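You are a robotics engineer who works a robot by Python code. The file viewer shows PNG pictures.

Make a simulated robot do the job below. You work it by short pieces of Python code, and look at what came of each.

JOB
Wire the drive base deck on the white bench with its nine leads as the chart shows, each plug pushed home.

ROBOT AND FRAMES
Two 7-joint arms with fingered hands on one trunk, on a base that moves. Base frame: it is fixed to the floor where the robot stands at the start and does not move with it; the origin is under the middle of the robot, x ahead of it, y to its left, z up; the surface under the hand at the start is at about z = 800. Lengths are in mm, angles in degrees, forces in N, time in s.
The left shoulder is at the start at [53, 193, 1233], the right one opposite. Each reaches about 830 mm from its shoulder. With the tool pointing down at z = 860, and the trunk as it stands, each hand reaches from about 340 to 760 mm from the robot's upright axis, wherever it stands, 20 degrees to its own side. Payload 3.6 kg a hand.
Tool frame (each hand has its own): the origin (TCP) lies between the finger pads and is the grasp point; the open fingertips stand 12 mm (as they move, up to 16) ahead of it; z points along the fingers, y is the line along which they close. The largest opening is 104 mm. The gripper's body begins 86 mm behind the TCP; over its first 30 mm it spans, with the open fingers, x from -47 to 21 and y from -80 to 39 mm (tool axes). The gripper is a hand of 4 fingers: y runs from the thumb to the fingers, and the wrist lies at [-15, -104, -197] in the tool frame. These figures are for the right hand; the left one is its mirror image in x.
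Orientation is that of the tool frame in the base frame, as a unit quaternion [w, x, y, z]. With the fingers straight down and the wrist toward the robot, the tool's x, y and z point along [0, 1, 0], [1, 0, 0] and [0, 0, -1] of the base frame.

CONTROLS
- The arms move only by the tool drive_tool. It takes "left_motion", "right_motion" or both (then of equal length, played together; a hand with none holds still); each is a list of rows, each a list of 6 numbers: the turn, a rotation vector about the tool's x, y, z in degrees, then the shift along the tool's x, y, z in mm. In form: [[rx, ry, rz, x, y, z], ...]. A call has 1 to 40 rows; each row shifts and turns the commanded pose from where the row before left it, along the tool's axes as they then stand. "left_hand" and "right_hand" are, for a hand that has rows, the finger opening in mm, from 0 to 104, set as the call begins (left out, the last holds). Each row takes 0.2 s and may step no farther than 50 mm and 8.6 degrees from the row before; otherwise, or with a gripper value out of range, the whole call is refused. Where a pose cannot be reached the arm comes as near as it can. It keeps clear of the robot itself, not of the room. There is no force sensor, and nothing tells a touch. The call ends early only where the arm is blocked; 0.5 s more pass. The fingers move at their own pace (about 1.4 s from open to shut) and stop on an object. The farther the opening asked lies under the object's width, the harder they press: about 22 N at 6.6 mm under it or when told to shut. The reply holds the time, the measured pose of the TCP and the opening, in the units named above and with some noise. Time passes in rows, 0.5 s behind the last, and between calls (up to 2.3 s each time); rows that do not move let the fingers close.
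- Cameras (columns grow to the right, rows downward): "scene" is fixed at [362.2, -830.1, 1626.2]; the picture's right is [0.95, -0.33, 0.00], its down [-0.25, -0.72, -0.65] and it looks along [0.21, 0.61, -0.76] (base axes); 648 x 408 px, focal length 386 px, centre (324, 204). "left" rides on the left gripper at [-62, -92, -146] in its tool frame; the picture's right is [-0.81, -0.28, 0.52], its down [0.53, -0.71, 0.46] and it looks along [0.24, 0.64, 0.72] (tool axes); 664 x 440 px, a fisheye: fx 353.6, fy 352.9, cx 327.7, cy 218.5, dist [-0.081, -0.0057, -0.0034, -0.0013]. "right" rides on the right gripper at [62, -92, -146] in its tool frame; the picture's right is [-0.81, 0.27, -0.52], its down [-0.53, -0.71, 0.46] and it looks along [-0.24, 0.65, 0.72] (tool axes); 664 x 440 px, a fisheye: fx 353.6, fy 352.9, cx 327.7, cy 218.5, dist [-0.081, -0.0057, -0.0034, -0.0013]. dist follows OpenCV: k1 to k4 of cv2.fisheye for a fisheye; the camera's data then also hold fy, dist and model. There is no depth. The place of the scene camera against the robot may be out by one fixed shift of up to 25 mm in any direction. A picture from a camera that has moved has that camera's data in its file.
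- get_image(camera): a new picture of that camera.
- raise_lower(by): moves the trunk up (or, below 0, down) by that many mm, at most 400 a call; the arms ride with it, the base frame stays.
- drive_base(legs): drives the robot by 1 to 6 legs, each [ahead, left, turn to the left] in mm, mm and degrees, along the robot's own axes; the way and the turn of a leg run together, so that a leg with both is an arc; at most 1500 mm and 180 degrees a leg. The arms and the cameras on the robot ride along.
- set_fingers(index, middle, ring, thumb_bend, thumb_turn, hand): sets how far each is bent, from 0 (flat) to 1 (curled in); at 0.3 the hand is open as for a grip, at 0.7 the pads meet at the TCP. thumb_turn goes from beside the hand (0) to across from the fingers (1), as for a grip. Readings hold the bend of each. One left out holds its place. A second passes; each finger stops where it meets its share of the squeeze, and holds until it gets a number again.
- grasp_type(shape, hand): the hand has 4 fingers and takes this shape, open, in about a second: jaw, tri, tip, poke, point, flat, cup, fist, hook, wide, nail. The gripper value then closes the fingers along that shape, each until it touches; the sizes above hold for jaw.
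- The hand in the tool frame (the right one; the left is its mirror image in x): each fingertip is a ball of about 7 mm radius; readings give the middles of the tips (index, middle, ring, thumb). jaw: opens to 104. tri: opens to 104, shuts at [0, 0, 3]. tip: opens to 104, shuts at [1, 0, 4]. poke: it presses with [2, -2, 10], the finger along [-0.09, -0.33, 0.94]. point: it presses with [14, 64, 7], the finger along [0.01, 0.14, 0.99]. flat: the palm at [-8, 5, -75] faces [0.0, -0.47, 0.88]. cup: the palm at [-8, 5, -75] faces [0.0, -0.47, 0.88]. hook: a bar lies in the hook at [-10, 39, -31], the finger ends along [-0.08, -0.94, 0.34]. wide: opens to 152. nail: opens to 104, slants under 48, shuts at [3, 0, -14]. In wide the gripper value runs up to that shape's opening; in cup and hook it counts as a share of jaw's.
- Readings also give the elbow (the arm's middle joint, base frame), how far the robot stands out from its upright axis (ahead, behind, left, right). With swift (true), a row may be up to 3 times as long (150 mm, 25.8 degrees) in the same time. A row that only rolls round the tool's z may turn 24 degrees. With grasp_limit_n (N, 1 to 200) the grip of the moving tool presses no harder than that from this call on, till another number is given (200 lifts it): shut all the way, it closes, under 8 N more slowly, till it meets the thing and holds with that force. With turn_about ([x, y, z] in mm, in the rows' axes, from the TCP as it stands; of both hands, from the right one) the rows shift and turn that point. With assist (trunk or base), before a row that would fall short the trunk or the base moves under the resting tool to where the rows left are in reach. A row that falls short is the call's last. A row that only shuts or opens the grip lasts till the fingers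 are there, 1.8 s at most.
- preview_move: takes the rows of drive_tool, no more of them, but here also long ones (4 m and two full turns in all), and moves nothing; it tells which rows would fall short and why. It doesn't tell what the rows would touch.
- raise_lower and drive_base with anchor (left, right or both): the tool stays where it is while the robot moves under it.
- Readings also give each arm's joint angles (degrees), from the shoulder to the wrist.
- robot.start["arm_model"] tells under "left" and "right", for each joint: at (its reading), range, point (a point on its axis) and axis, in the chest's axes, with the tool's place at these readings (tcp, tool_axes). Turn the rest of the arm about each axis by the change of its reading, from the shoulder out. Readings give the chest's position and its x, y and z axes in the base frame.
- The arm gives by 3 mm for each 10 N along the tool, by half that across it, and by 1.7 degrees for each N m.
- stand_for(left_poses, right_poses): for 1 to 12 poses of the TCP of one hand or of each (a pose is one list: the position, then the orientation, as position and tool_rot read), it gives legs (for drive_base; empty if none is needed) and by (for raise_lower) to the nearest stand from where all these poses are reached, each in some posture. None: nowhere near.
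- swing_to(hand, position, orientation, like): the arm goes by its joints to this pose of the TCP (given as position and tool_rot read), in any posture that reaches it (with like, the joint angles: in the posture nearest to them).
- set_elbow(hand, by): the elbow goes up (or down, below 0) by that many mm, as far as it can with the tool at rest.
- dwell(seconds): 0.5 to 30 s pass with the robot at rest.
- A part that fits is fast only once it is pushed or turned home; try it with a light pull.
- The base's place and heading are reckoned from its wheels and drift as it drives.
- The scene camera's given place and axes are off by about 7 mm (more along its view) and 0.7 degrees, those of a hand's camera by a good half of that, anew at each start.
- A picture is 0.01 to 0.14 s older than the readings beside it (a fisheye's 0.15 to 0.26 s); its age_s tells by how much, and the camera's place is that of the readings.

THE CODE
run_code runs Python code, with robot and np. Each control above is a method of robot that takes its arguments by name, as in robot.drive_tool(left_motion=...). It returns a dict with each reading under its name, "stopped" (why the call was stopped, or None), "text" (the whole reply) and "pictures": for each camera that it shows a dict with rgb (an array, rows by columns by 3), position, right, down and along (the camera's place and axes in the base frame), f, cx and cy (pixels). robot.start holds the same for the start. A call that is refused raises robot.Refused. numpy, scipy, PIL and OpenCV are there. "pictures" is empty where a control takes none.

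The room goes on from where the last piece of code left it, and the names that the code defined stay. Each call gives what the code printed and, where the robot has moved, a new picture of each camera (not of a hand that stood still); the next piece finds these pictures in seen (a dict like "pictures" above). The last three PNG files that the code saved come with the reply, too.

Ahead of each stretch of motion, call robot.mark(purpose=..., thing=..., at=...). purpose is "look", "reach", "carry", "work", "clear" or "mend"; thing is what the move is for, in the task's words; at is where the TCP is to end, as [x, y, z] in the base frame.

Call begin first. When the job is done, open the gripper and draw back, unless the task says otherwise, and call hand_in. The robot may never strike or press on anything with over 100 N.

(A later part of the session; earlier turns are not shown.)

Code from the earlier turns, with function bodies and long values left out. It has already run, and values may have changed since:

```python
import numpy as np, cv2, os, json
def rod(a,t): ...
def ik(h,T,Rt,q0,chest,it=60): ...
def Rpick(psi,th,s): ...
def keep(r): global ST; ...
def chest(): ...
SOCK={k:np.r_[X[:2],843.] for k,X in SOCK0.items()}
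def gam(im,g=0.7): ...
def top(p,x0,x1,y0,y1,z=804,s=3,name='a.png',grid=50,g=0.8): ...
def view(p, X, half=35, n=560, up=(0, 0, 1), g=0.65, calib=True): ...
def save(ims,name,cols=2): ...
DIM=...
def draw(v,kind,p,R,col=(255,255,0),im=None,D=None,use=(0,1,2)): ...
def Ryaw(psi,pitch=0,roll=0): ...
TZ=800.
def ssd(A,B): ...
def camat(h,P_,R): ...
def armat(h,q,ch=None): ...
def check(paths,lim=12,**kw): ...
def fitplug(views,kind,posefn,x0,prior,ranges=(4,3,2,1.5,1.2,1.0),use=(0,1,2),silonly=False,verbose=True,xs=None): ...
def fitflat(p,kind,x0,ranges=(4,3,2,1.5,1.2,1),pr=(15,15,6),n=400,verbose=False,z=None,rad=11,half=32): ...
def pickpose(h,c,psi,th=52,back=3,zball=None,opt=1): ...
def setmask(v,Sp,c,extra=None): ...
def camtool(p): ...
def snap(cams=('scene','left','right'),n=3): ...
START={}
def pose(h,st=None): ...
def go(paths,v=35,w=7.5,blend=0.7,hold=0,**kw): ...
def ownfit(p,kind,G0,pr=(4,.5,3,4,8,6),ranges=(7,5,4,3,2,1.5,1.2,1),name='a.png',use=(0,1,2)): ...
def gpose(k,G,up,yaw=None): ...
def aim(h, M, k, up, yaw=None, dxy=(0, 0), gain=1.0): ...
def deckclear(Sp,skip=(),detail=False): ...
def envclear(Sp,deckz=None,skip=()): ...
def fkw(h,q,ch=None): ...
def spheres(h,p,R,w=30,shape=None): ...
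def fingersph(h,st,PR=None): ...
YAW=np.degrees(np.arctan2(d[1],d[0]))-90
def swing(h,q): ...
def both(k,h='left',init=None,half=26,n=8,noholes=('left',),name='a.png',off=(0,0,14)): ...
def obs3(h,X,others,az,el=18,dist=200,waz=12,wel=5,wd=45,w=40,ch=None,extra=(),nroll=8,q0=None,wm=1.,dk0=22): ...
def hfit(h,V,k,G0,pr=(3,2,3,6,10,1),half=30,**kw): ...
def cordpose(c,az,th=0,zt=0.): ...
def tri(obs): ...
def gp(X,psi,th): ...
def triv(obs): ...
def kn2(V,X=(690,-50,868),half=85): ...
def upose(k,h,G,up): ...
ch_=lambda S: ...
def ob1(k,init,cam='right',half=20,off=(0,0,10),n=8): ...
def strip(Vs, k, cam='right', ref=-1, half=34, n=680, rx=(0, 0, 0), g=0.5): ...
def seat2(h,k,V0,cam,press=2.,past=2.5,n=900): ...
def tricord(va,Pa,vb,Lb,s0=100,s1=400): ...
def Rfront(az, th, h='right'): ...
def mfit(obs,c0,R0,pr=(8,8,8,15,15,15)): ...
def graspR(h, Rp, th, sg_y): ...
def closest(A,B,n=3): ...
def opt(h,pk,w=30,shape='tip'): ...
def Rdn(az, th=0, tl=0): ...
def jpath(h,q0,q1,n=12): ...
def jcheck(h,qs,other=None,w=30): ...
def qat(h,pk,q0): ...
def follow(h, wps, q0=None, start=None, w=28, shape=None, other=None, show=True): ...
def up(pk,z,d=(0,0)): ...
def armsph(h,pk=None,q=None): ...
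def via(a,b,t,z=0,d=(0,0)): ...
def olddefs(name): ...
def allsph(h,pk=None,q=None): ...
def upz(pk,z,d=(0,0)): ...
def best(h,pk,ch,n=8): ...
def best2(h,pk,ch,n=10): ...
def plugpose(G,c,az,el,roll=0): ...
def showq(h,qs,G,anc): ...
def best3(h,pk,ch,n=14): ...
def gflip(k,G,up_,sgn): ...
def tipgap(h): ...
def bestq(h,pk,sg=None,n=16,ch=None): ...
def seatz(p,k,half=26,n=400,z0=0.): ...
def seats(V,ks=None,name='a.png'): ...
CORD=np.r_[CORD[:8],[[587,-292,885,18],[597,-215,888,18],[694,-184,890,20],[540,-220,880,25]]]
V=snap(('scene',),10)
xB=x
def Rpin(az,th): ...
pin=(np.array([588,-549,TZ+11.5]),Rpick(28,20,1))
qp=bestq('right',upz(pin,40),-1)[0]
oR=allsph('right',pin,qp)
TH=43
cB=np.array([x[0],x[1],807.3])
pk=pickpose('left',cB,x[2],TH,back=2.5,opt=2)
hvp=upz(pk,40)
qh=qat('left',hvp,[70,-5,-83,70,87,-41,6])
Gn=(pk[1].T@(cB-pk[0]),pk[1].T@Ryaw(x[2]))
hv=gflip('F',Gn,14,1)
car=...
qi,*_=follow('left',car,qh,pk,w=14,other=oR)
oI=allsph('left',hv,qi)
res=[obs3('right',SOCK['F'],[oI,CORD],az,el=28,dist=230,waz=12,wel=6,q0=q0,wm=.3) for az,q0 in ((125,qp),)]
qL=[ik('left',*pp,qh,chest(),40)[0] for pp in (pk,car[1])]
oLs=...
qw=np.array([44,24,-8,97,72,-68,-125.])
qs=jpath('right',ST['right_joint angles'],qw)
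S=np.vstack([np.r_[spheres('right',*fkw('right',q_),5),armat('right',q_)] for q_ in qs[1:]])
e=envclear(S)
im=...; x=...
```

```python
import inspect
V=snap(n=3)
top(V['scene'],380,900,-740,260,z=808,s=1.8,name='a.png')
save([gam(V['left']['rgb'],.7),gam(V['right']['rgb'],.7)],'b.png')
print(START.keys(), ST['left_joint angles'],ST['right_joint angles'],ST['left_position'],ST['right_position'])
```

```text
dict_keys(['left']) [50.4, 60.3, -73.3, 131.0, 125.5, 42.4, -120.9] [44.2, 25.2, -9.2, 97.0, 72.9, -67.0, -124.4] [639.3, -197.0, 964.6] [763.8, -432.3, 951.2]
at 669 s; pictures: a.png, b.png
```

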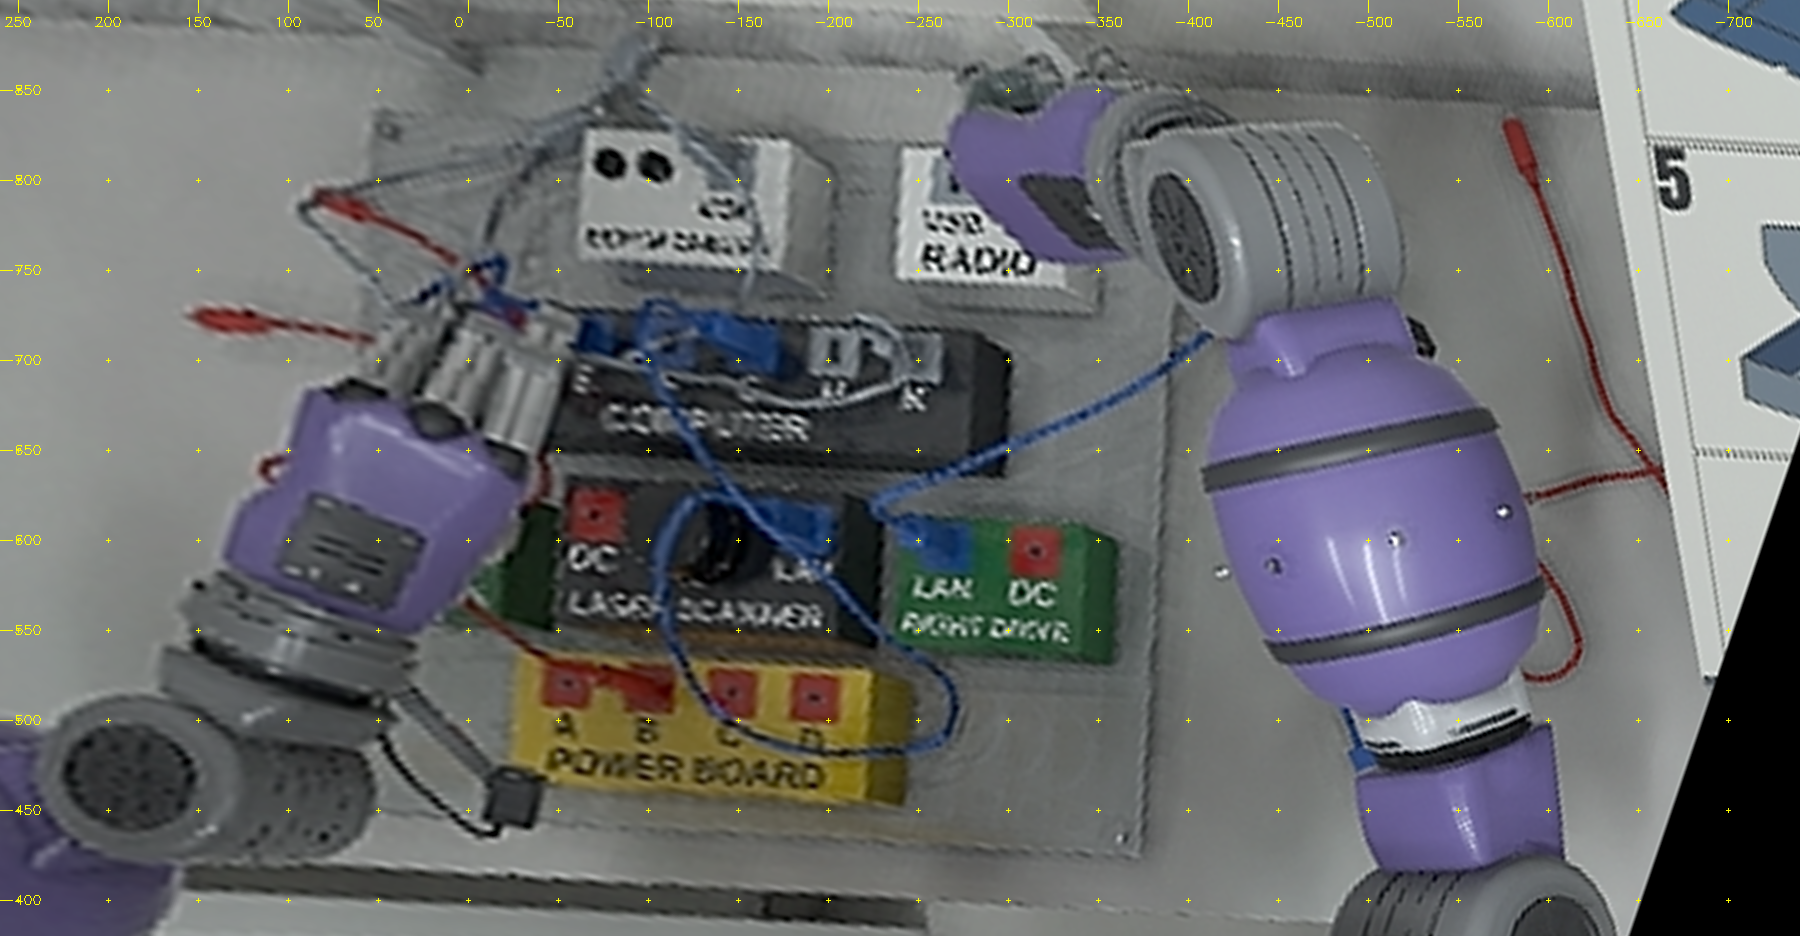

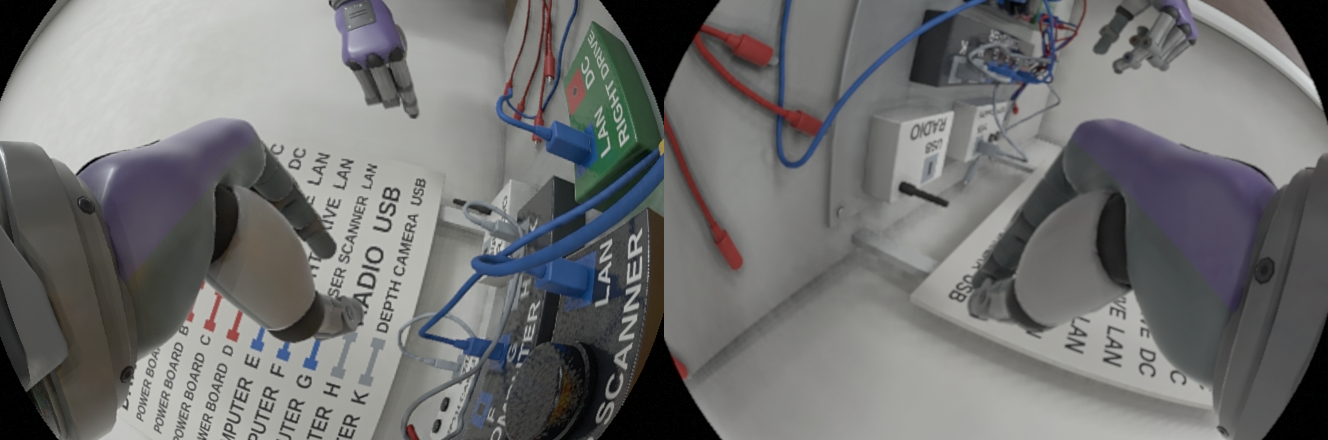

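```python
cB=np.array([474,-502.5,807.3]);pk=pickpose('left',cB,208,43,back=2.5,opt=2);hvp=upz(pk,40)
q0=np.array(ST['left_joint angles'],float)
for dz in (40,70,100):
    qh=qat('left',upz(pk,dz),[71,12,-84,89,85,-41,12]);jcheck('left',jpath('left',q0,qh,16))
    qs=jpath('left',q0,qh,16)
    print([ (int(spheres('left',*fkw('left',q),30)[:,2].min())) for q in qs])
print(pk[0],pk[1].round(2))
```

```text
q [ 71.  12. -84.  89.  85. -41.  12.] err 0.0 elbow [ 469.  -67. 1025.]
tcp [[638, -196, 963], [632, -261, 955], [616, -321, 946], [593, -374, 934], [565, -417, 920], [537, -451, 904], [511, -475, 886], [491, -491, 868], [478, -500, 852]]
{'left': 209, 'door': 81, 'back': 231, 'chart': 189, 'poster': 203, 'bench': 38, 'deck': 19} other 56
[936, 935, 936, 932, 927, 921, 915, 908, 902, 894, 887, 880, 873, 866, 860, 854, 848]
q [ 74.  13. -83.  93.  84. -42.  17.] err 0.0 elbow [ 478.  -62. 1037.]
tcp [[638, -196, 963], [631, -264, 961], [614, -325, 957], [589, -378, 951], [560, -421, 941], [531, -453, 928], [507, -476, 913], [489, -491, 897], [478, -500, 882]]
{'left': 209, 'door': 80, 'back': 231, 'chart': 189, 'poster': 203, 'bench': 68, 'deck': 33} other 37
[936, 938, 941, 941, 938, 935, 931, 927, 922, 917, 911, 905, 899, 894, 888, 883, 878]
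q [ 76.  13. -82.  97.  83. -44.  22.] err 0.1 elbow [ 488.  -59. 1051.]
tcp [[638, -196, 963], [631, -266, 966], [612, -329, 969], [585, -382, 967], [555, -424, 961], [526, -455, 951], [503, -477, 939], [486, -491, 925], [478, -500, 912]]
{'left': 209, 'door': 80, 'back': 231, 'chart': 190, 'poster': 203, 'bench': 98, 'deck': 46} other 19
[936, 940, 945, 949, 949, 948, 947, 945, 942, 938, 934, 930, 925, 921, 916, 912, 908]
[ 478.31 -500.21  811.61] [[ 0.65  0.47 -0.6 ]
 [ 0.34 -0.88 -0.32]
 [-0.68  0.   -0.73]]
at 669 s; pictures: none, as the robot has not moved
```

```python
qh=qat('left',upz(pk,50),[71,12,-84,89,85,-41,12])
robot.mark(purpose='reach',thing='blue lead plug for computer port F',at=pk[0].round().tolist())
swing('left',qh)
V=snap(('left','scene'),5)
x,im,c=fitflat(V['left'],'LAN',(474,-502.5,208),rad=8,n=640);print(x)
save([im,cv2.resize(gam(V['left']['rgb'],.7),(966,640))[:,:640]],'a.png')
print(ST['left_gripper_width'],tipgap('left'))
```

```text
q [ 72.  12. -84.  90.  85. -41.  14.] err 0.1 elbow [ 472.  -65. 1029.]
stopped None q [ 70.  12. -82.  90.  83. -43.  13.] pos [478.5, -499.9, 863.0] elbow [468.6, -65.9, 1025.9] t 671.9
[ 474.78 -508.84  210.94]
30.0 42.5
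at 676 s; pictures: scene, left, a.png
```

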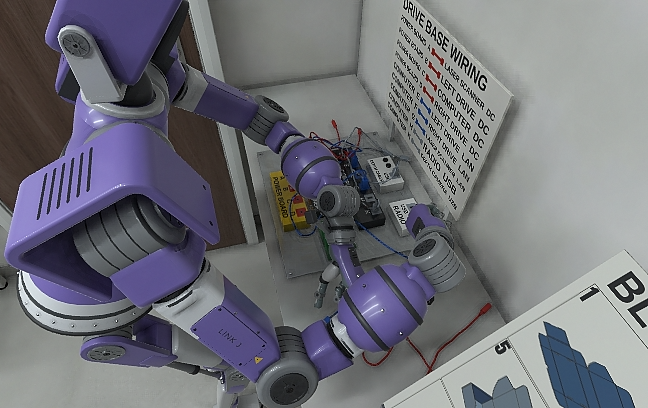

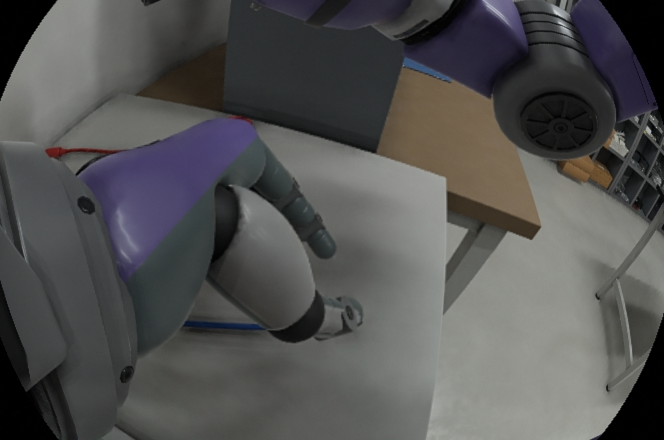

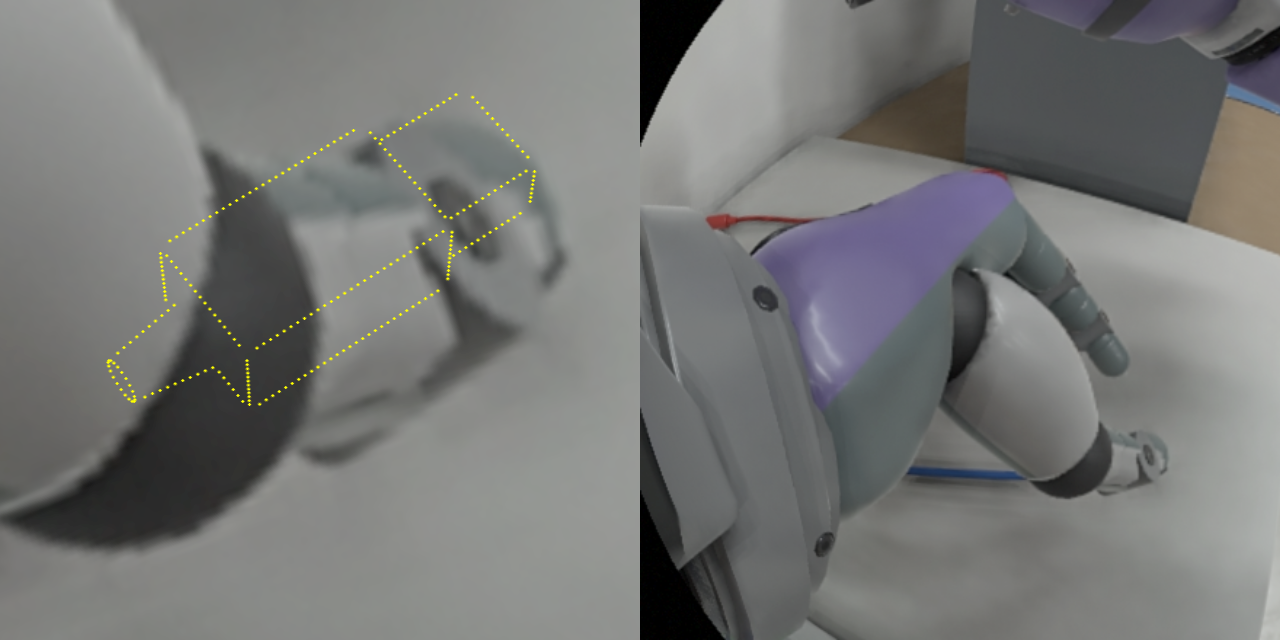

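```python
P={'left':[upz(pk,16)]}
if check(P): go(P,v=20)
V=snap(('left','scene'),5)
x,im,c=fitflat(V['left'],'LAN',(474,-502.5,208),rad=8,n=640);print(x)
xs,im2,c2=fitflat(V['scene'],'LAN',(474,-502.5,208),rad=6,n=640);print(xs)
save([im,im2],'a.png')
```

```text
left max err 0.0 q end [ 67.  11. -83.  85.  85. -41.   7.] elbow [ 457.  -73. 1012.] wrist [ 558. -340.  962.]
  clear {'left': 414, 'door': 315, 'back': 267, 'chart': 226, 'poster': 203, 'bench': 14, 'deck': 32} q6 max 43 worst elbow y -63
rows 4 between arms 50
left at [ 478.5 -500.6  825.8] err [ 0.19 -0.39 -1.81] 0.20 deg w 30.0 q [ 67.  11. -82.  84.  85. -41.   6.] elbow [458.2, -72.0, 1010.7] t 678.0
[ 473.   -501.66  205.34]
[ 472.12 -499.56  201.13]
at 681 s; pictures: scene, left, a.png
```

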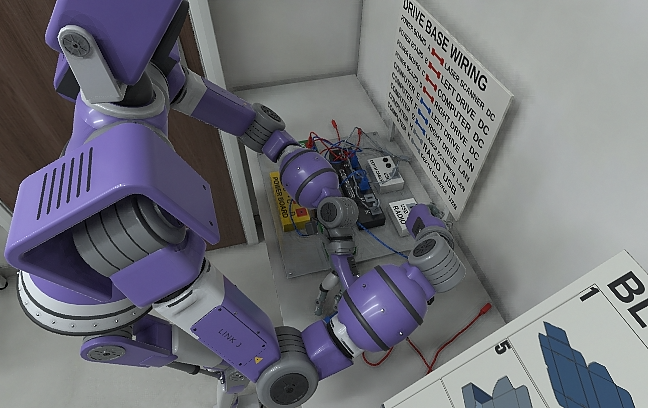

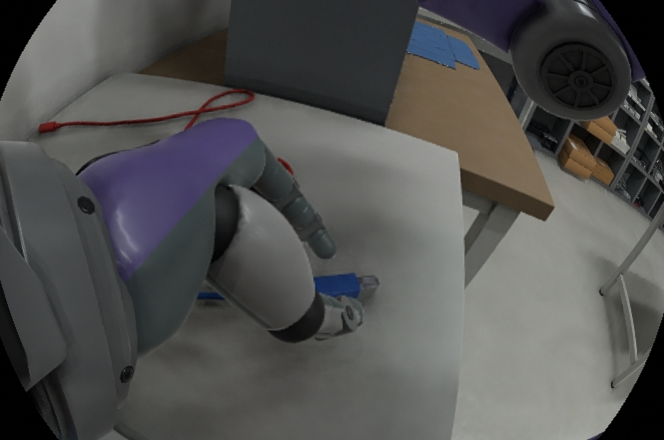

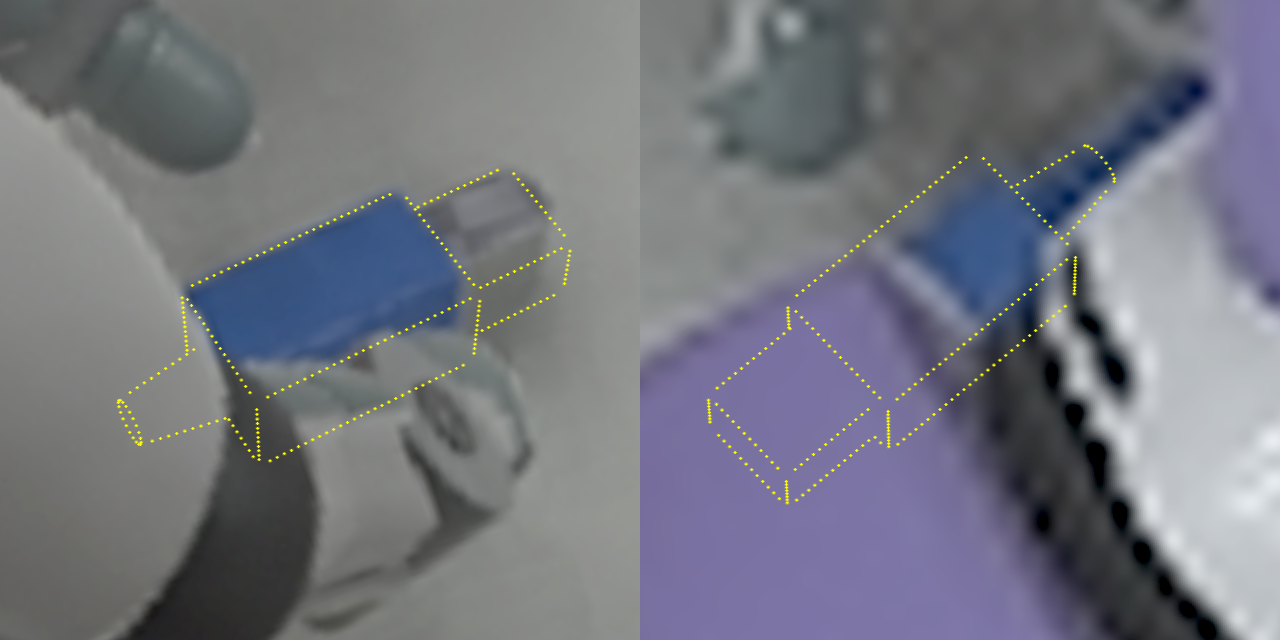

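```python
print(DIM)
p=V['left'];v=view(p,[474,-502,808],28,700);setmask(v,fingersph('left',p['st'],camtool(p)),np.array([474,-502,808.]))
ims=[v['rgb'].copy()]
for roll,z in ((0,TZ+5.8),(90,TZ+7.5)):
    pf=lambda x,i:(np.array([x[0],x[1],z]),Ryaw(x[2])@rod([1,0,0],np.radians(roll)),None)
    x=fitplug([v],'LAN',pf,np.array([473.5,-502,206.]),(15,15,6),ranges=(4,3,2,1.5,1.2,1),use=(0,1,2));print(roll,x)
    ims.append(draw(v,'LAN',*pf(x,0)[:2]))
save([cv2.resize(i,(660,660)) for i in ims],'a.png',3)
```

```text
{'LAN': {'L': 25, 'W': 15, 'T': 11.6, 'l': 12, 'w': 11.7, 't': 8, 'r0': 3.9, 'r1': 2.4, 'rl': 10}, 'USB': {'L': 25, 'W': 15.5, 'T': 8, 'l': 8.5, 'w': 12, 't': 4.5, 'r0': 3.6, 'r1': 2.5, 'rl': 9.5}, 'DC': {'L': 25, 'W': 11.4, 'T': 11.4, 'l': 9.2, 'w': 5.2, 't': 5.2, 'r0': 4, 'r1': 2.8, 'rl': 10}}
x [ 473.01 -501.64  205.16] 
sd [0.07 0.06 0.33] inl [62] med res 0.35
0 [ 473.01 -501.64  205.16]
x [ 474.07 -500.52  205.26] 
sd [0.06 0.06 0.31] inl [74] med res 0.35
90 [ 474.07 -500.52  205.26]
at 681 s; pictures: a.png
```

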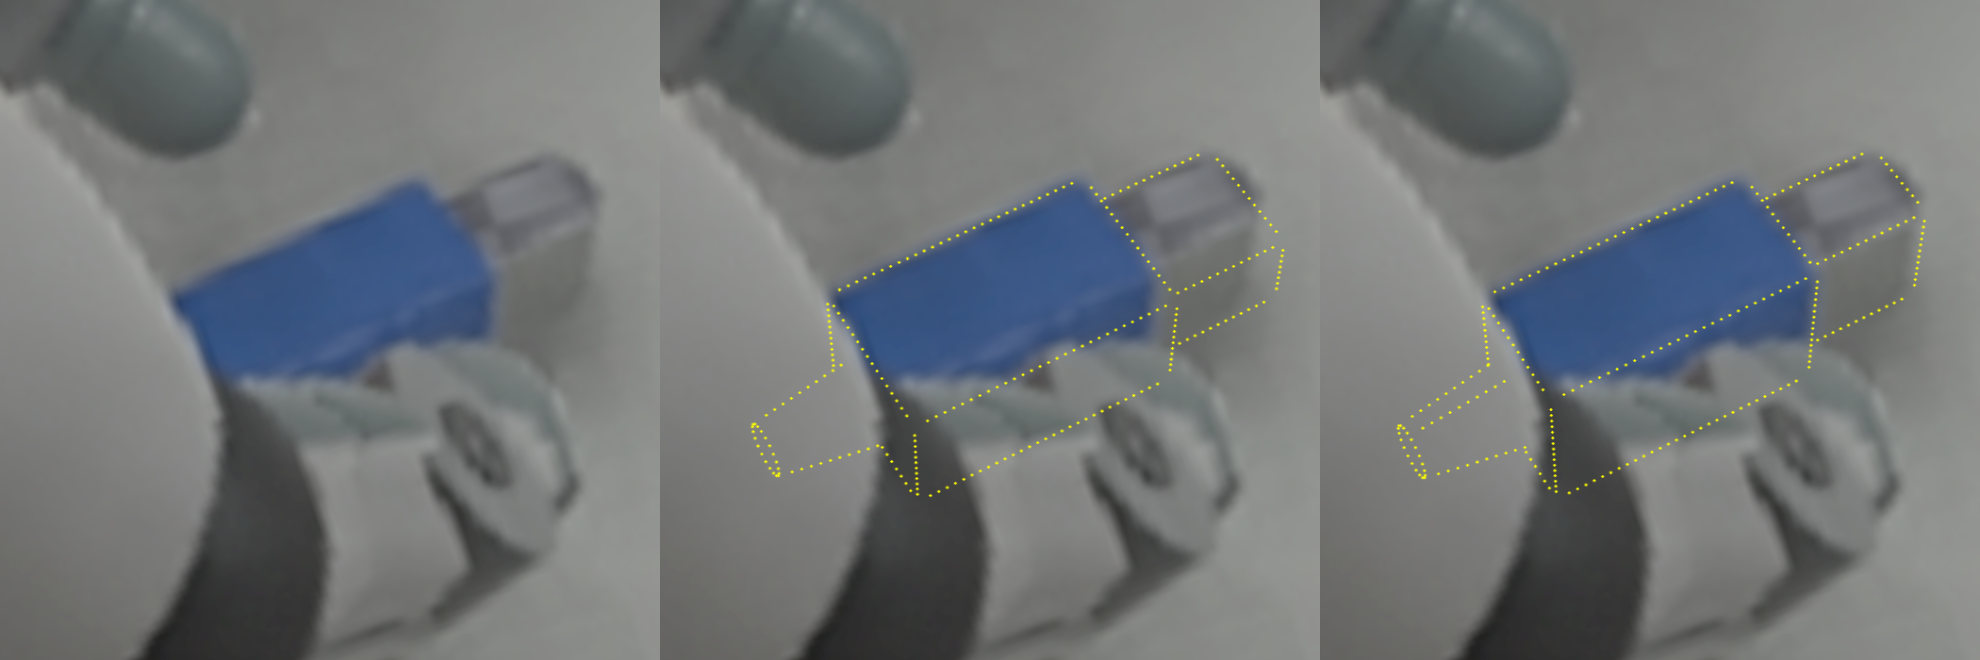

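```python
cB=np.array([474.07,-500.52,TZ+7.5]);psi=205.3
Rp=Ryaw(psi)@rod([1,0,0],np.radians(90))
for th in (43,52):
    pk=pickpose('left',cB,psi,th,back=2.5,zball=TZ+8.0,opt=2);G=(pk[1].T@(cB-pk[0]),pk[1].T@Rp)
    for yw in (YAW,YAW+180):
        hv=gpose('F',G,14,yw)
        if hv[1][0,2]>0:
            h0=gpose('F',G,-12,yw);print(th,yw,hv[0],hv[1].round(2))
            q=qat('left',hv,[50,30,-60,100,60,0,-30]);print('cam',camat('left',*h0)['position'].round())
            print(envclear(np.r_[spheres('left',*h0,8),armat('left',q)]))
            car=[upz(pk,45),plugpose(G,(520,-420,900),170,-35),plugpose(G,(600,-280,955),120,-70),upz(hv,55,(-10,0)),hv]
            # direct slerp
            car=[upz(pk,50),via(upz(pk,50),upz(hv,60),.5,45),upz(hv,60),hv]
            oth=np.r_[spheres('right',*pose('right'),0),armat('right',np.array(ST['right_joint angles'],float))]
            follow('left',car,start=pk,w=8,other=oth)
            for w_ in car: a=w_[1]@G[1][:,0];print(w_[0].round(),'axis az %.0f el %.0f'%(np.degrees(np.arctan2(a[1],a[0]))%360,np.degrees(np.arcsin(a[2]))))
```

```text
43 176.56201708915245 [ 693.23 -139.88  882.62] [[ 0.68 -0.06  0.73]
 [-0.04 -1.   -0.04]
 [ 0.73  0.   -0.68]]
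q [ 77.  63. -85. 109.  62. -14. -57.] err 0.0 elbow [ 374.  162. 1135.]
cam [550. -39. 911.]
{'left': 196, 'door': 81, 'back': 185, 'chart': 148, 'poster': 552, 'bench': 43, 'deck': 6}
n 18 err 0.1 margin 23 {'bench': 4, 'deck': 14} body 176 other 54 q [ 79  63 -87 109  61 -13 -55] elbow [ 376.  162. 1138.]
[ 478. -498.  862.] axis az 205 el -0
[ 586. -319.  947.] axis az 197 el -45
[ 693. -140.  943.] axis az 5 el -90
[ 693. -140.  883.] axis az 5 el -90
52 176.56201708915245 [ 693.63 -139.9   882.99] [[ 0.79 -0.06  0.61]
 [-0.05 -1.   -0.04]
 [ 0.62  0.   -0.79]]
q [ 90.  61. -96. 106.  83. -19. -66.] err 0.0 elbow [ 397.  156. 1159.]
cam [561. -40. 934.]
{'left': 202, 'door': 102, 'back': 184, 'chart': 142, 'poster': 552, 'bench': 43, 'deck': 6}
n 18 err 0.1 margin 29 {'bench': 3, 'deck': -3} body 167 other 51 q [ 76  61 -78 106  80 -26 -69] elbow [ 382.  155. 1129.]
[ 479. -498.  862.] axis az 205 el 0
[ 586. -319.  947.] axis az 197 el -45
[ 694. -140.  943.] axis az 251 el -90
[ 694. -140.  883.] axis az 251 el -90
at 681 s; pictures: none, as the robot has not moved
```

```python
pk=pickpose('left',cB,psi,45,back=2.5,zball=TZ+8.2,opt=2);G0=(pk[1].T@(cB-pk[0]),pk[1].T@Rp)
START['left']=camtool(V['left'])
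go({'left':[pk]},v=9)
r=keep(robot.drive_tool(left_motion=[[0]*6],left_hand=0,grasp_limit_n=18));print(ST['left_gripper_width'],tipgap('left'),ST['left_fingertips'])
V=snap(('left',),5);G=ownfit(V['left'],'LAN',G0);print(G0[0],G0[1][:,0])
```

```text
left at [ 478.9 -499.3  812.1] err [ 0.33 -0.91 -0.02] 0.44 deg w 30.0 q [ 65.   9. -80.  78.  92. -44.  -4.] elbow [448.9, -81.8, 1003.6] t 684.5
10.7 21.0 [[-3.0, 9.9, 2.7], [8.7, -3.4, -53.5], [24.7, -6.8, -61.2], [0.2, -10.8, 1.8]]
x [-0.63  0.73  2.12  2.29 -8.36  3.48] 
sd [0.22 0.38 0.28 0.66 0.54 0.78] inl [90] med res 0.33
G [-1.34 -2.12  4.8 ] axis [-0.73 -0.15  0.67] y [-0.67 -0.06 -0.74]
[-1.27 -0.    5.76] [-0.71 -0.    0.71]
at 689 s; pictures: scene, left, a.png
```

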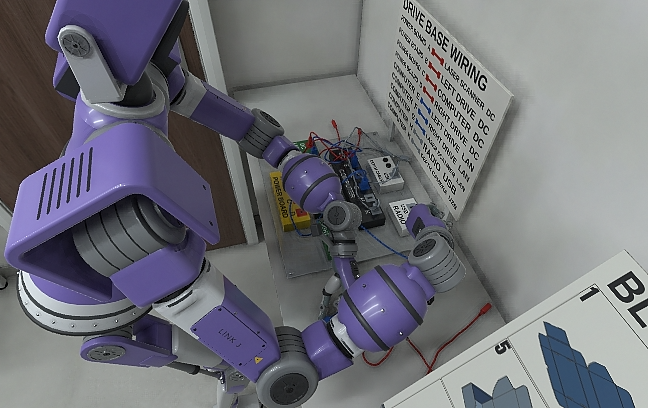

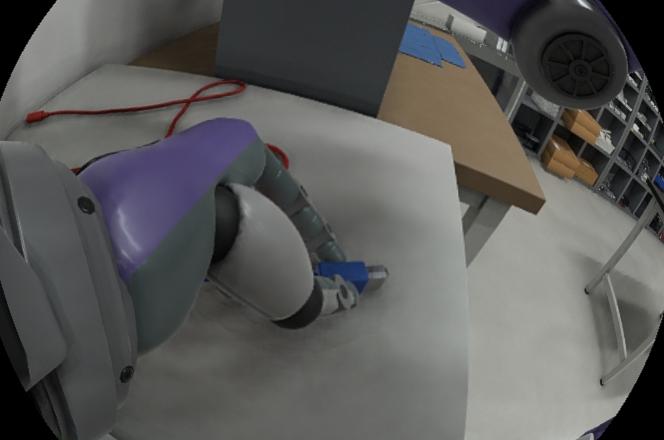

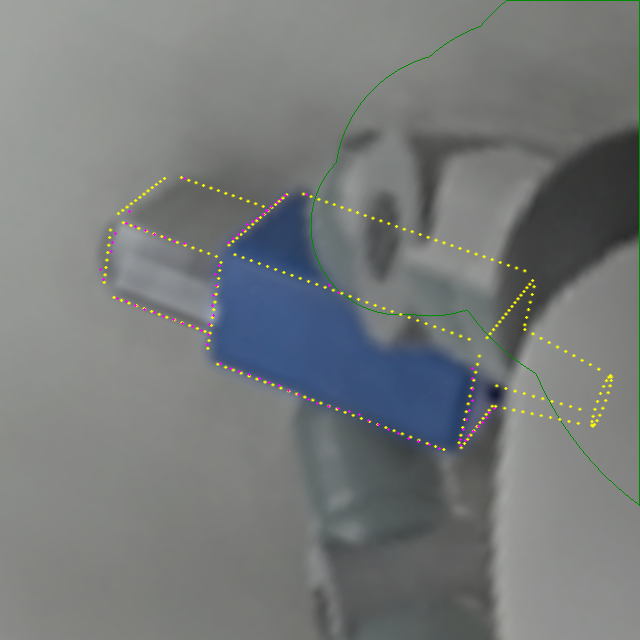

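```python
def hvF(G,up):
    for yw in (YAW,YAW+180):
        hv=gpose('F',G,up,yw)
        if hv[1][0,2]>0: return hv
hv=hvF(G,14);pk=pose('left')
car=[upz(pk,50),via(upz(pk,50),upz(hv,60),.5,50),upz(hv,60,(8,0)),upz(hv,30,(8,0))]
oth=np.r_[spheres('right',*pose('right'),0),armat('right',np.array(ST['right_joint angles'],float))]
qF=follow('left',car+[hv],w=8,other=oth)[0]
h0=hvF(G,-12);SL=np.r_[spheres('left',*hv,8),armat('left',qF)];print(envclear(np.r_[spheres('left',*h0,8),armat('left',qF)]))
print(CORD.round() if len(CORD)<30 else CORD.shape)
o1=obs3('right',SOCK['F']+[0,0,5],[SL],az=112,el=22,dist=210,waz=12)
o2=obs3('right',SOCK['F']+[0,0,5],[SL],az=68,el=22,dist=210,waz=12)
```

```text
n 18 err 0.2 margin 23 {'bench': 4, 'deck': 15} body 173 other 55 q [ 75  63 -86 108  62  -4 -52] elbow [ 368.  164. 1131.]
{'left': 195, 'door': 75, 'back': 184, 'chart': 146, 'poster': 554, 'bench': 42, 'deck': 4}
[[ 515. -125.  893.   22.]
 [ 570. -105.  893.   22.]
 [ 630.  -85.  888.   25.]
 [ 690.  -70.  888.   30.]
 [ 620.    0.  888.   30.]
 [ 790. -172.  890.   25.]
 [ 699.  -96.  888.   22.]
 [ 688. -282.  872.   18.]
 [ 587. -292.  885.   18.]
 [ 597. -215.  888.   18.]
 [ 694. -184.  890.   20.]
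 [ 540. -220.  880.   25.]]
J 1.8 az/el/d 103 23 216 uv [154.  81.] tcp [ 781. -160.  972.] cam [ 742. -334.  929.] q [  66.   -4.  -20.   50.   96.  -71. -157.] elbow [ 467. -457. 1025.] env 34 deck 30 other 44 body 147 turn 37
J 1.7 az/el/d 104 23 214 uv [168.  88.] tcp [ 780. -156.  961.] cam [ 744. -332.  926.] q [  67.   -4.  -21.   48.   94.  -71. -157.] elbow [ 471. -455. 1029.] env 35 deck 28 other 35 body 148 turn 36
J 2.5 az/el/d 104 23 253 uv [202.  97.] tcp [ 779. -187.  965.] cam [ 751. -366.  943.] q [  67.    1.  -24.   55.   93.  -73. -157.] elbow [ 470. -481. 1026.] env 34 deck 47 other 46 body 161 turn 35
J 0.9 az/el/d 68 22 212 uv [167.  91.] tcp [ 768. -212.  946.] cam [ 623. -323.  924.] q [  40.   -3.  -20.   92.   53.  -40. -108.] elbow [ 351. -462.  941.] env 60 deck 29 other 36 body 80 turn 27
J 0.9 az/el/d 68 22 212 uv [175.  93.] tcp [ 769. -213.  939.] cam [ 623. -323.  924.] q [  40.   -3.  -20.   91.   51.  -41. -105.] elbow [ 354. -461.  942.] env 59 deck 29 other 35 body 82 turn 27
J 0.9 az/el/d 68 22 215 uv [190.  82.] tcp [ 772. -220.  932.] cam [ 622. -325.  925.] q [  40.   -3.  -20.   91.   46.  -42. -100.] elbow [ 355. -461.  942.] env 57 deck 30 other 38 body 83 turn 27
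at 689 s; pictures: none, as the robot has not moved
```

```python
robot.mark(purpose='carry',thing='blue lead plug to computer port F',at=hv[0].round().tolist())
P={'left':car}
if check(P): go(P,v=30)
print(tipgap('left'))
V=snap(n=4);G=ownfit(V['left'],'LAN',G,name='b.png')
save([cv2.resize(gam(V[c]['rgb'],.7),None,fx=1.5,fy=1.5,interpolation=cv2.INTER_CUBIC) for c in ('left','right')],'a.png')
```

```text
left max err 0.1 q end [ 81.  65. -88. 110.  66.  -7. -53.] elbow [ 371.  167. 1148.] wrist [ 567.  -17. 1040.]
  clear {'left': 187, 'door': 80, 'back': 176, 'chart': 134, 'poster': 208, 'bench': 3, 'deck': 15} q6 max 48 worst elbow y 172
rows 18 between arms 55
left at [ 703.1 -142.4  910.7] err [ 1.44 -0.86 -1.53] 0.59 deg w 10.2 q [ 78.  65. -85. 110.  68.  -8. -54.] elbow [371.3, 168.7, 1142.3] t 694.1
20.3
x [ 1.02  0.03 -0.37  2.9   3.39 -2.74] 
sd [0.16 0.39 0.27 0.56 0.41 0.58] inl [101] med res 0.39
G [-2.15 -1.9   5.48] axis [-0.77 -0.09  0.63] y [-0.64 -0.   -0.77]
at 698 s; pictures: scene, left, b.png, a.png
```

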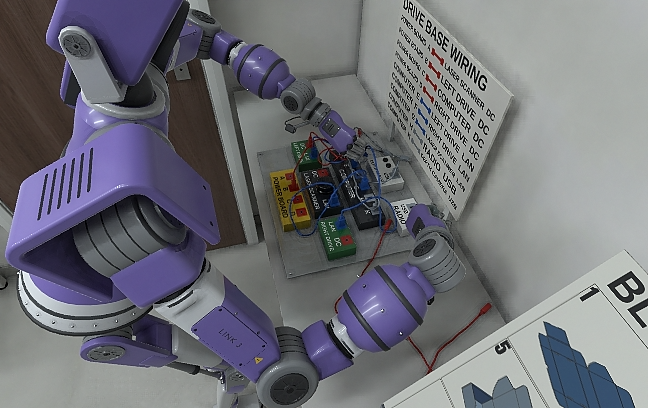

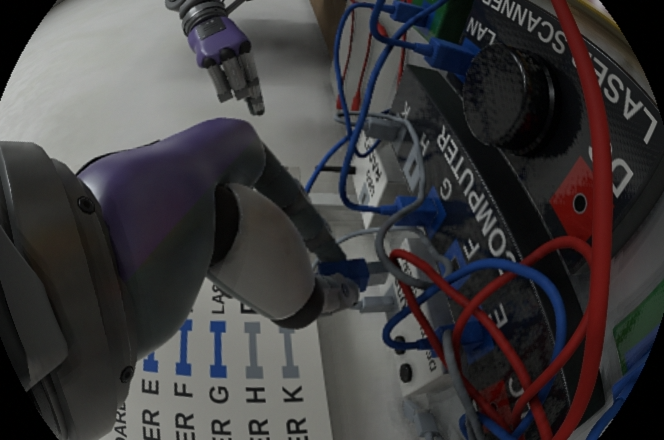

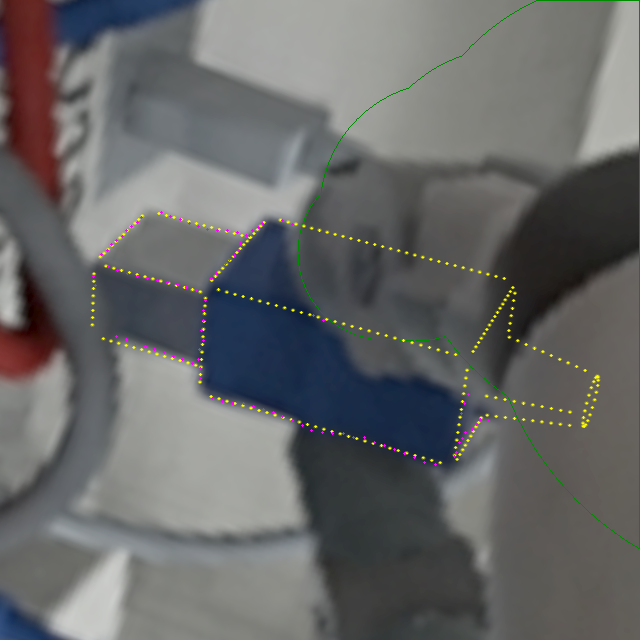

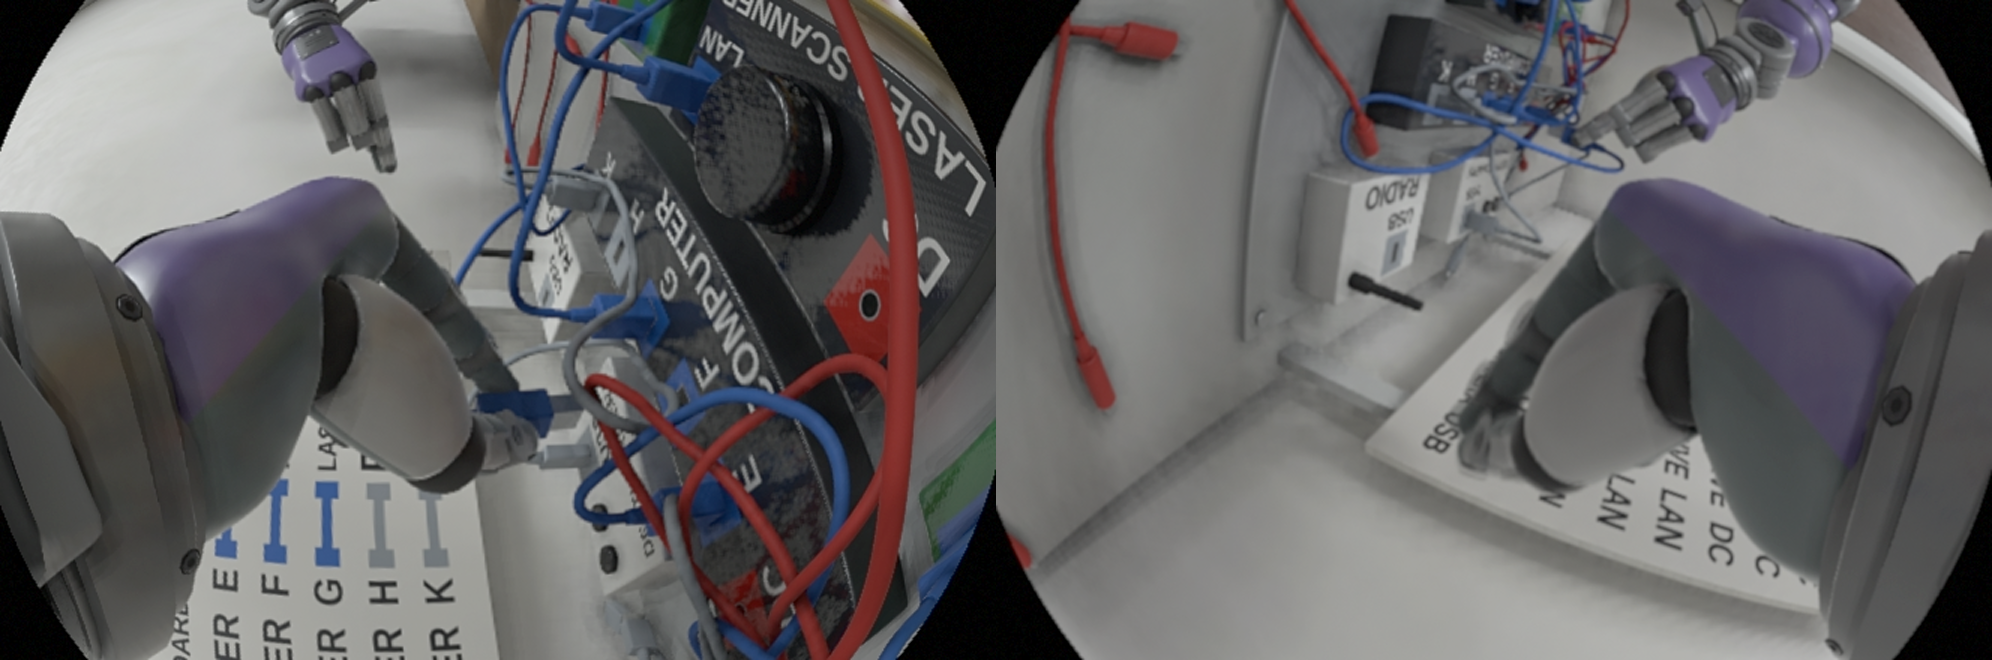

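```python
Ob=o1[2];Ob=upz(Ob,8,(0,-8))
robot.mark(purpose='look',thing='computer port F',at=Ob[0].round().tolist())
P={'right':[via(pose('right'),Ob,.45,25),Ob]}
if check(P): go(P,v=35,grasp_limit_n=200,right_hand=10)
V=both('F','left',half=45,off=(0,0,25))
```

```text
right max err 0.2 q end [  67.   -4.  -18.   51.   92.  -73. -155.] elbow [ 469. -457. 1025.] wrist [ 747. -379. 1019.]
  clear {'left': 552, 'door': 584, 'back': 76, 'chart': 35, 'poster': 51, 'bench': 89, 'deck': 35} q6 max 73 worst elbow y -734
rows 10 between arms 24
right at [ 779.6 -163.9  970.7] err [-0.77 -0.2   1.25] 0.35 deg w 10.7 q [  67.   -2.  -24.   52.   98.  -70. -155.] elbow [470.8, -466.3, 1026.7] t 701.6
left 0 710 med 0.32 [ 0.07  0.09  0.   -1.27 -1.27  0.58] sd [0.12 0.11 0.14]
right 0 465 med 0.54 [-0.07 -0.03  0.22 -2.51  5.08  1.86] sd [0.26 0.19 0.29]
left picture right [-0.58 -0.82  0.  ] elev 28 px/mm 8.7
right picture right [ 0.97  0.23 -0.  ] elev 21 px/mm 8.7
at 706 s; pictures: scene, right, a.png
```

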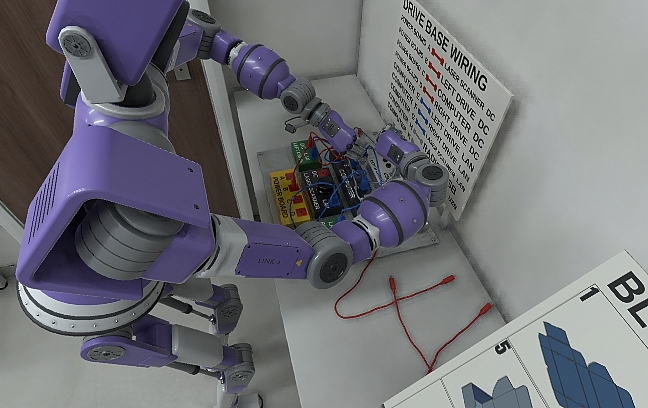

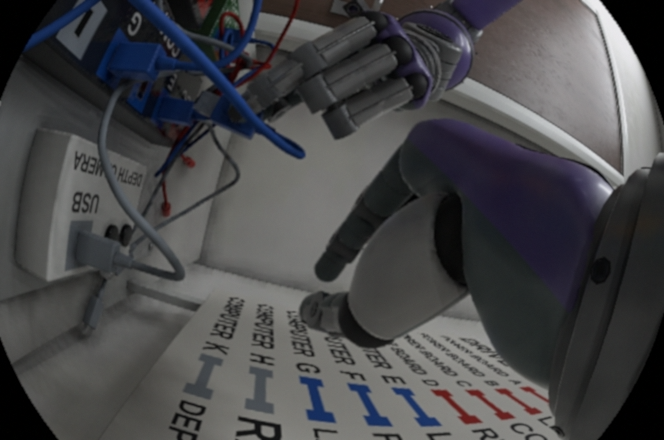

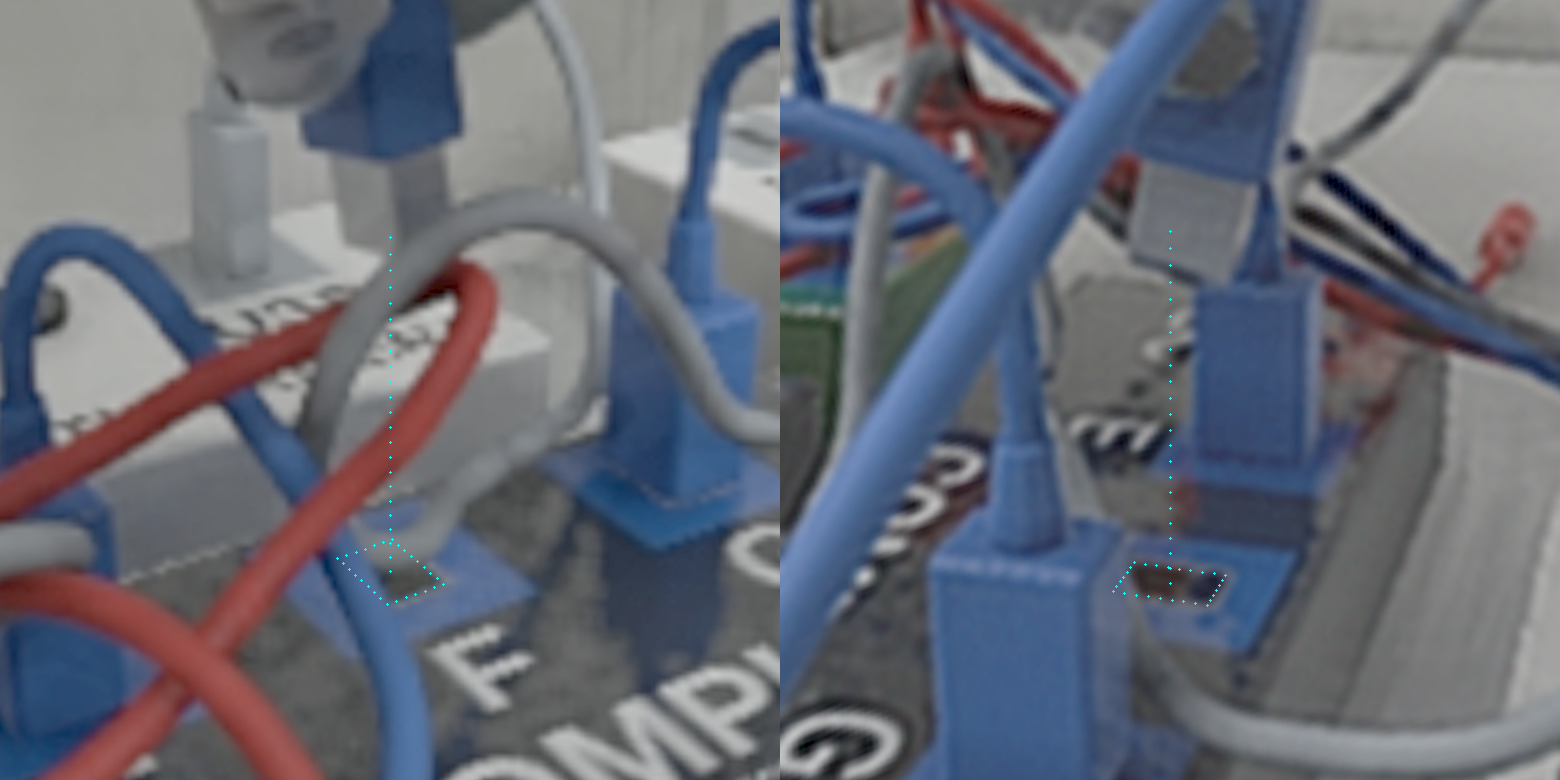

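```python
M=hfit('left',V,'F',G,pr=(3,2,3,6,10,4))
```

```text
x [ 1.23  0.21 -0.5   8.24 -0.65  0.08] 
sd [0.04 0.04 0.08 0.16 0.51 0.35] inl [62, 133] med res 0.40
tip-socket [ 2.07 -3.08 41.13] lean x,y deg [-11.79  -2.42] yaw 2.6 | G [-3.27 -1.51  6.13] axis [-0.85 -0.1   0.52] vis-kin [-1.93 -0.38  0.34]
at 706 s; pictures: a.png
```

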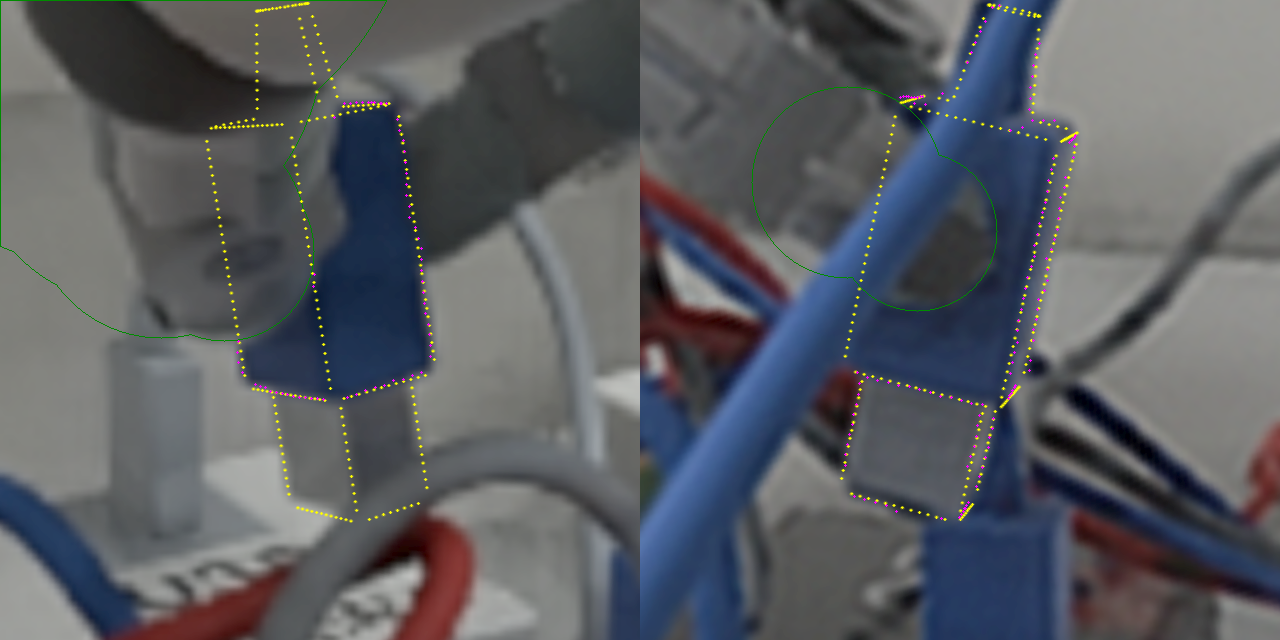

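```python
G=M['G']
a12=aim('left',M,'F',12,dxy=(4,0));a0=aim('left',M,'F',-12)
for a in (a12,a0):
    q=qat('left',a,ST['left_joint angles']);S_=np.r_[spheres('left',*a,8),armat('left',q)];print(envclear(S_),'cam',camat('left',*a)['position'].round())
    print(np.c_[S_[:16].round(),[round(deckclear(s[None])) for s in S_[:16]]])
```

```text
q [ 61.  63. -73. 107.  49.   0. -56.] err 0.1 elbow [ 346.  162. 1102.]
{'left': 193, 'door': 68, 'back': 182, 'chart': 139, 'poster': 556, 'bench': 69, 'deck': 12} cam [546. -37. 895.]
[[ 700. -130.  879.    9.   20.]
 [ 699. -152.  881.    9.   19.]
 [ 683. -118.  889.   11.   12.]
 [ 657.  -98.  904.   18.   23.]
 [ 679. -159.  891.   10.   15.]
 [ 654. -168.  904.   12.   30.]
 [ 670. -154.  911.   14.   26.]
 [ 678. -153.  927.   14.   35.]
 [ 664. -131.  923.   15.   42.]
 [ 634. -143.  935.   35.   35.]
 [ 618. -104.  942.   36.   46.]
 [ 586.  -60.  963.   46.   35.]
 [ 544.  -15.  986.   55.   57.]
 [ 541.  -31.  896.   23.   35.]
 [ 372.  168. 1138.   66.  302.]
 [ 346.  162. 1102.   66.  287.]]
q [ 58.  61. -73. 104.  48.   3. -57.] err 0.1 elbow [ 345.  156. 1091.]
{'left': 198, 'door': 71, 'back': 186, 'chart': 147, 'poster': 556, 'bench': 45, 'deck': 7} cam [542. -37. 871.]
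[[ 696. -130.  855.    9.    7.]
 [ 695. -152.  857.    9.    9.]
 [ 679. -118.  865.   11.   10.]
 [ 653.  -98.  880.   18.   22.]
 [ 675. -159.  867.   10.   13.]
 [ 650. -168.  880.   12.   23.]
 [ 666. -154.  887.   14.   23.]
 [ 674. -153.  903.   14.   22.]
 [ 660. -131.  899.   15.   35.]
 [ 630. -143.  911.   35.   11.]
 [ 614. -104.  918.   36.   24.]
 [ 582.  -60.  939.   46.   16.]
 [ 540.  -15.  962.   55.   39.]
 [ 537.  -31.  872.   23.   13.]
 [ 373.  162. 1125.   66.  290.]
 [ 345.  156. 1091.   66.  278.]]
at 706 s; pictures: none, as the robot has not moved
```

```python
robot.mark(purpose='carry',thing='blue lead plug into computer port F',at=a0[0].round().tolist())
a12=aim('left',M,'F',11,dxy=(4,0));a25=aim('left',M,'F',28,dxy=(5,0))
go({'left':[a25,a12]},v=10,w=4)
V=both('F','left',init=V,half=30,name='b.png');M=hfit('left',V,'F',G,pr=(3,2,3,6,10,4))
```

```text
left at [ 698.4 -138.8  881.1] err [1.71 1.93 0.27] 0.66 deg w 9.4 q [ 64.  63. -77. 106.  53.   2. -59.] elbow [354.2, 162.1, 1108.7] t 707.8
left 0 615 med 0.47 [ 0.02  0.11  0.1  -0.79 -2.    0.21] sd [0.11 0.06 0.1 ]
right 0 412 med 0.48 [-0.17 -0.05  0.24 -2.45  5.11  2.34] sd [0.27 0.18 0.3 ]
left picture right [-0.6 -0.8  0. ] elev 13 px/mm 13.0
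right picture right [ 0.97  0.23 -0.  ] elev 24 px/mm 13.0
x [-1.75 -0.41 -0.44  0.14 -1.2  -3.08] 
sd [0.07 0.06 0.17 0.19 0.48 0.43] inl [24, 125] med res 0.30
tip-socket [ 4.91 -0.3  12.76] lean x,y deg [0.16 0.84] yaw 2.7 | G [-1.6 -0.9  5.6] axis [-0.85 -0.12  0.51] vis-kin [-1.26 -2.06 -0.28]
at 708 s; pictures: scene, left, b.png, a.png
```

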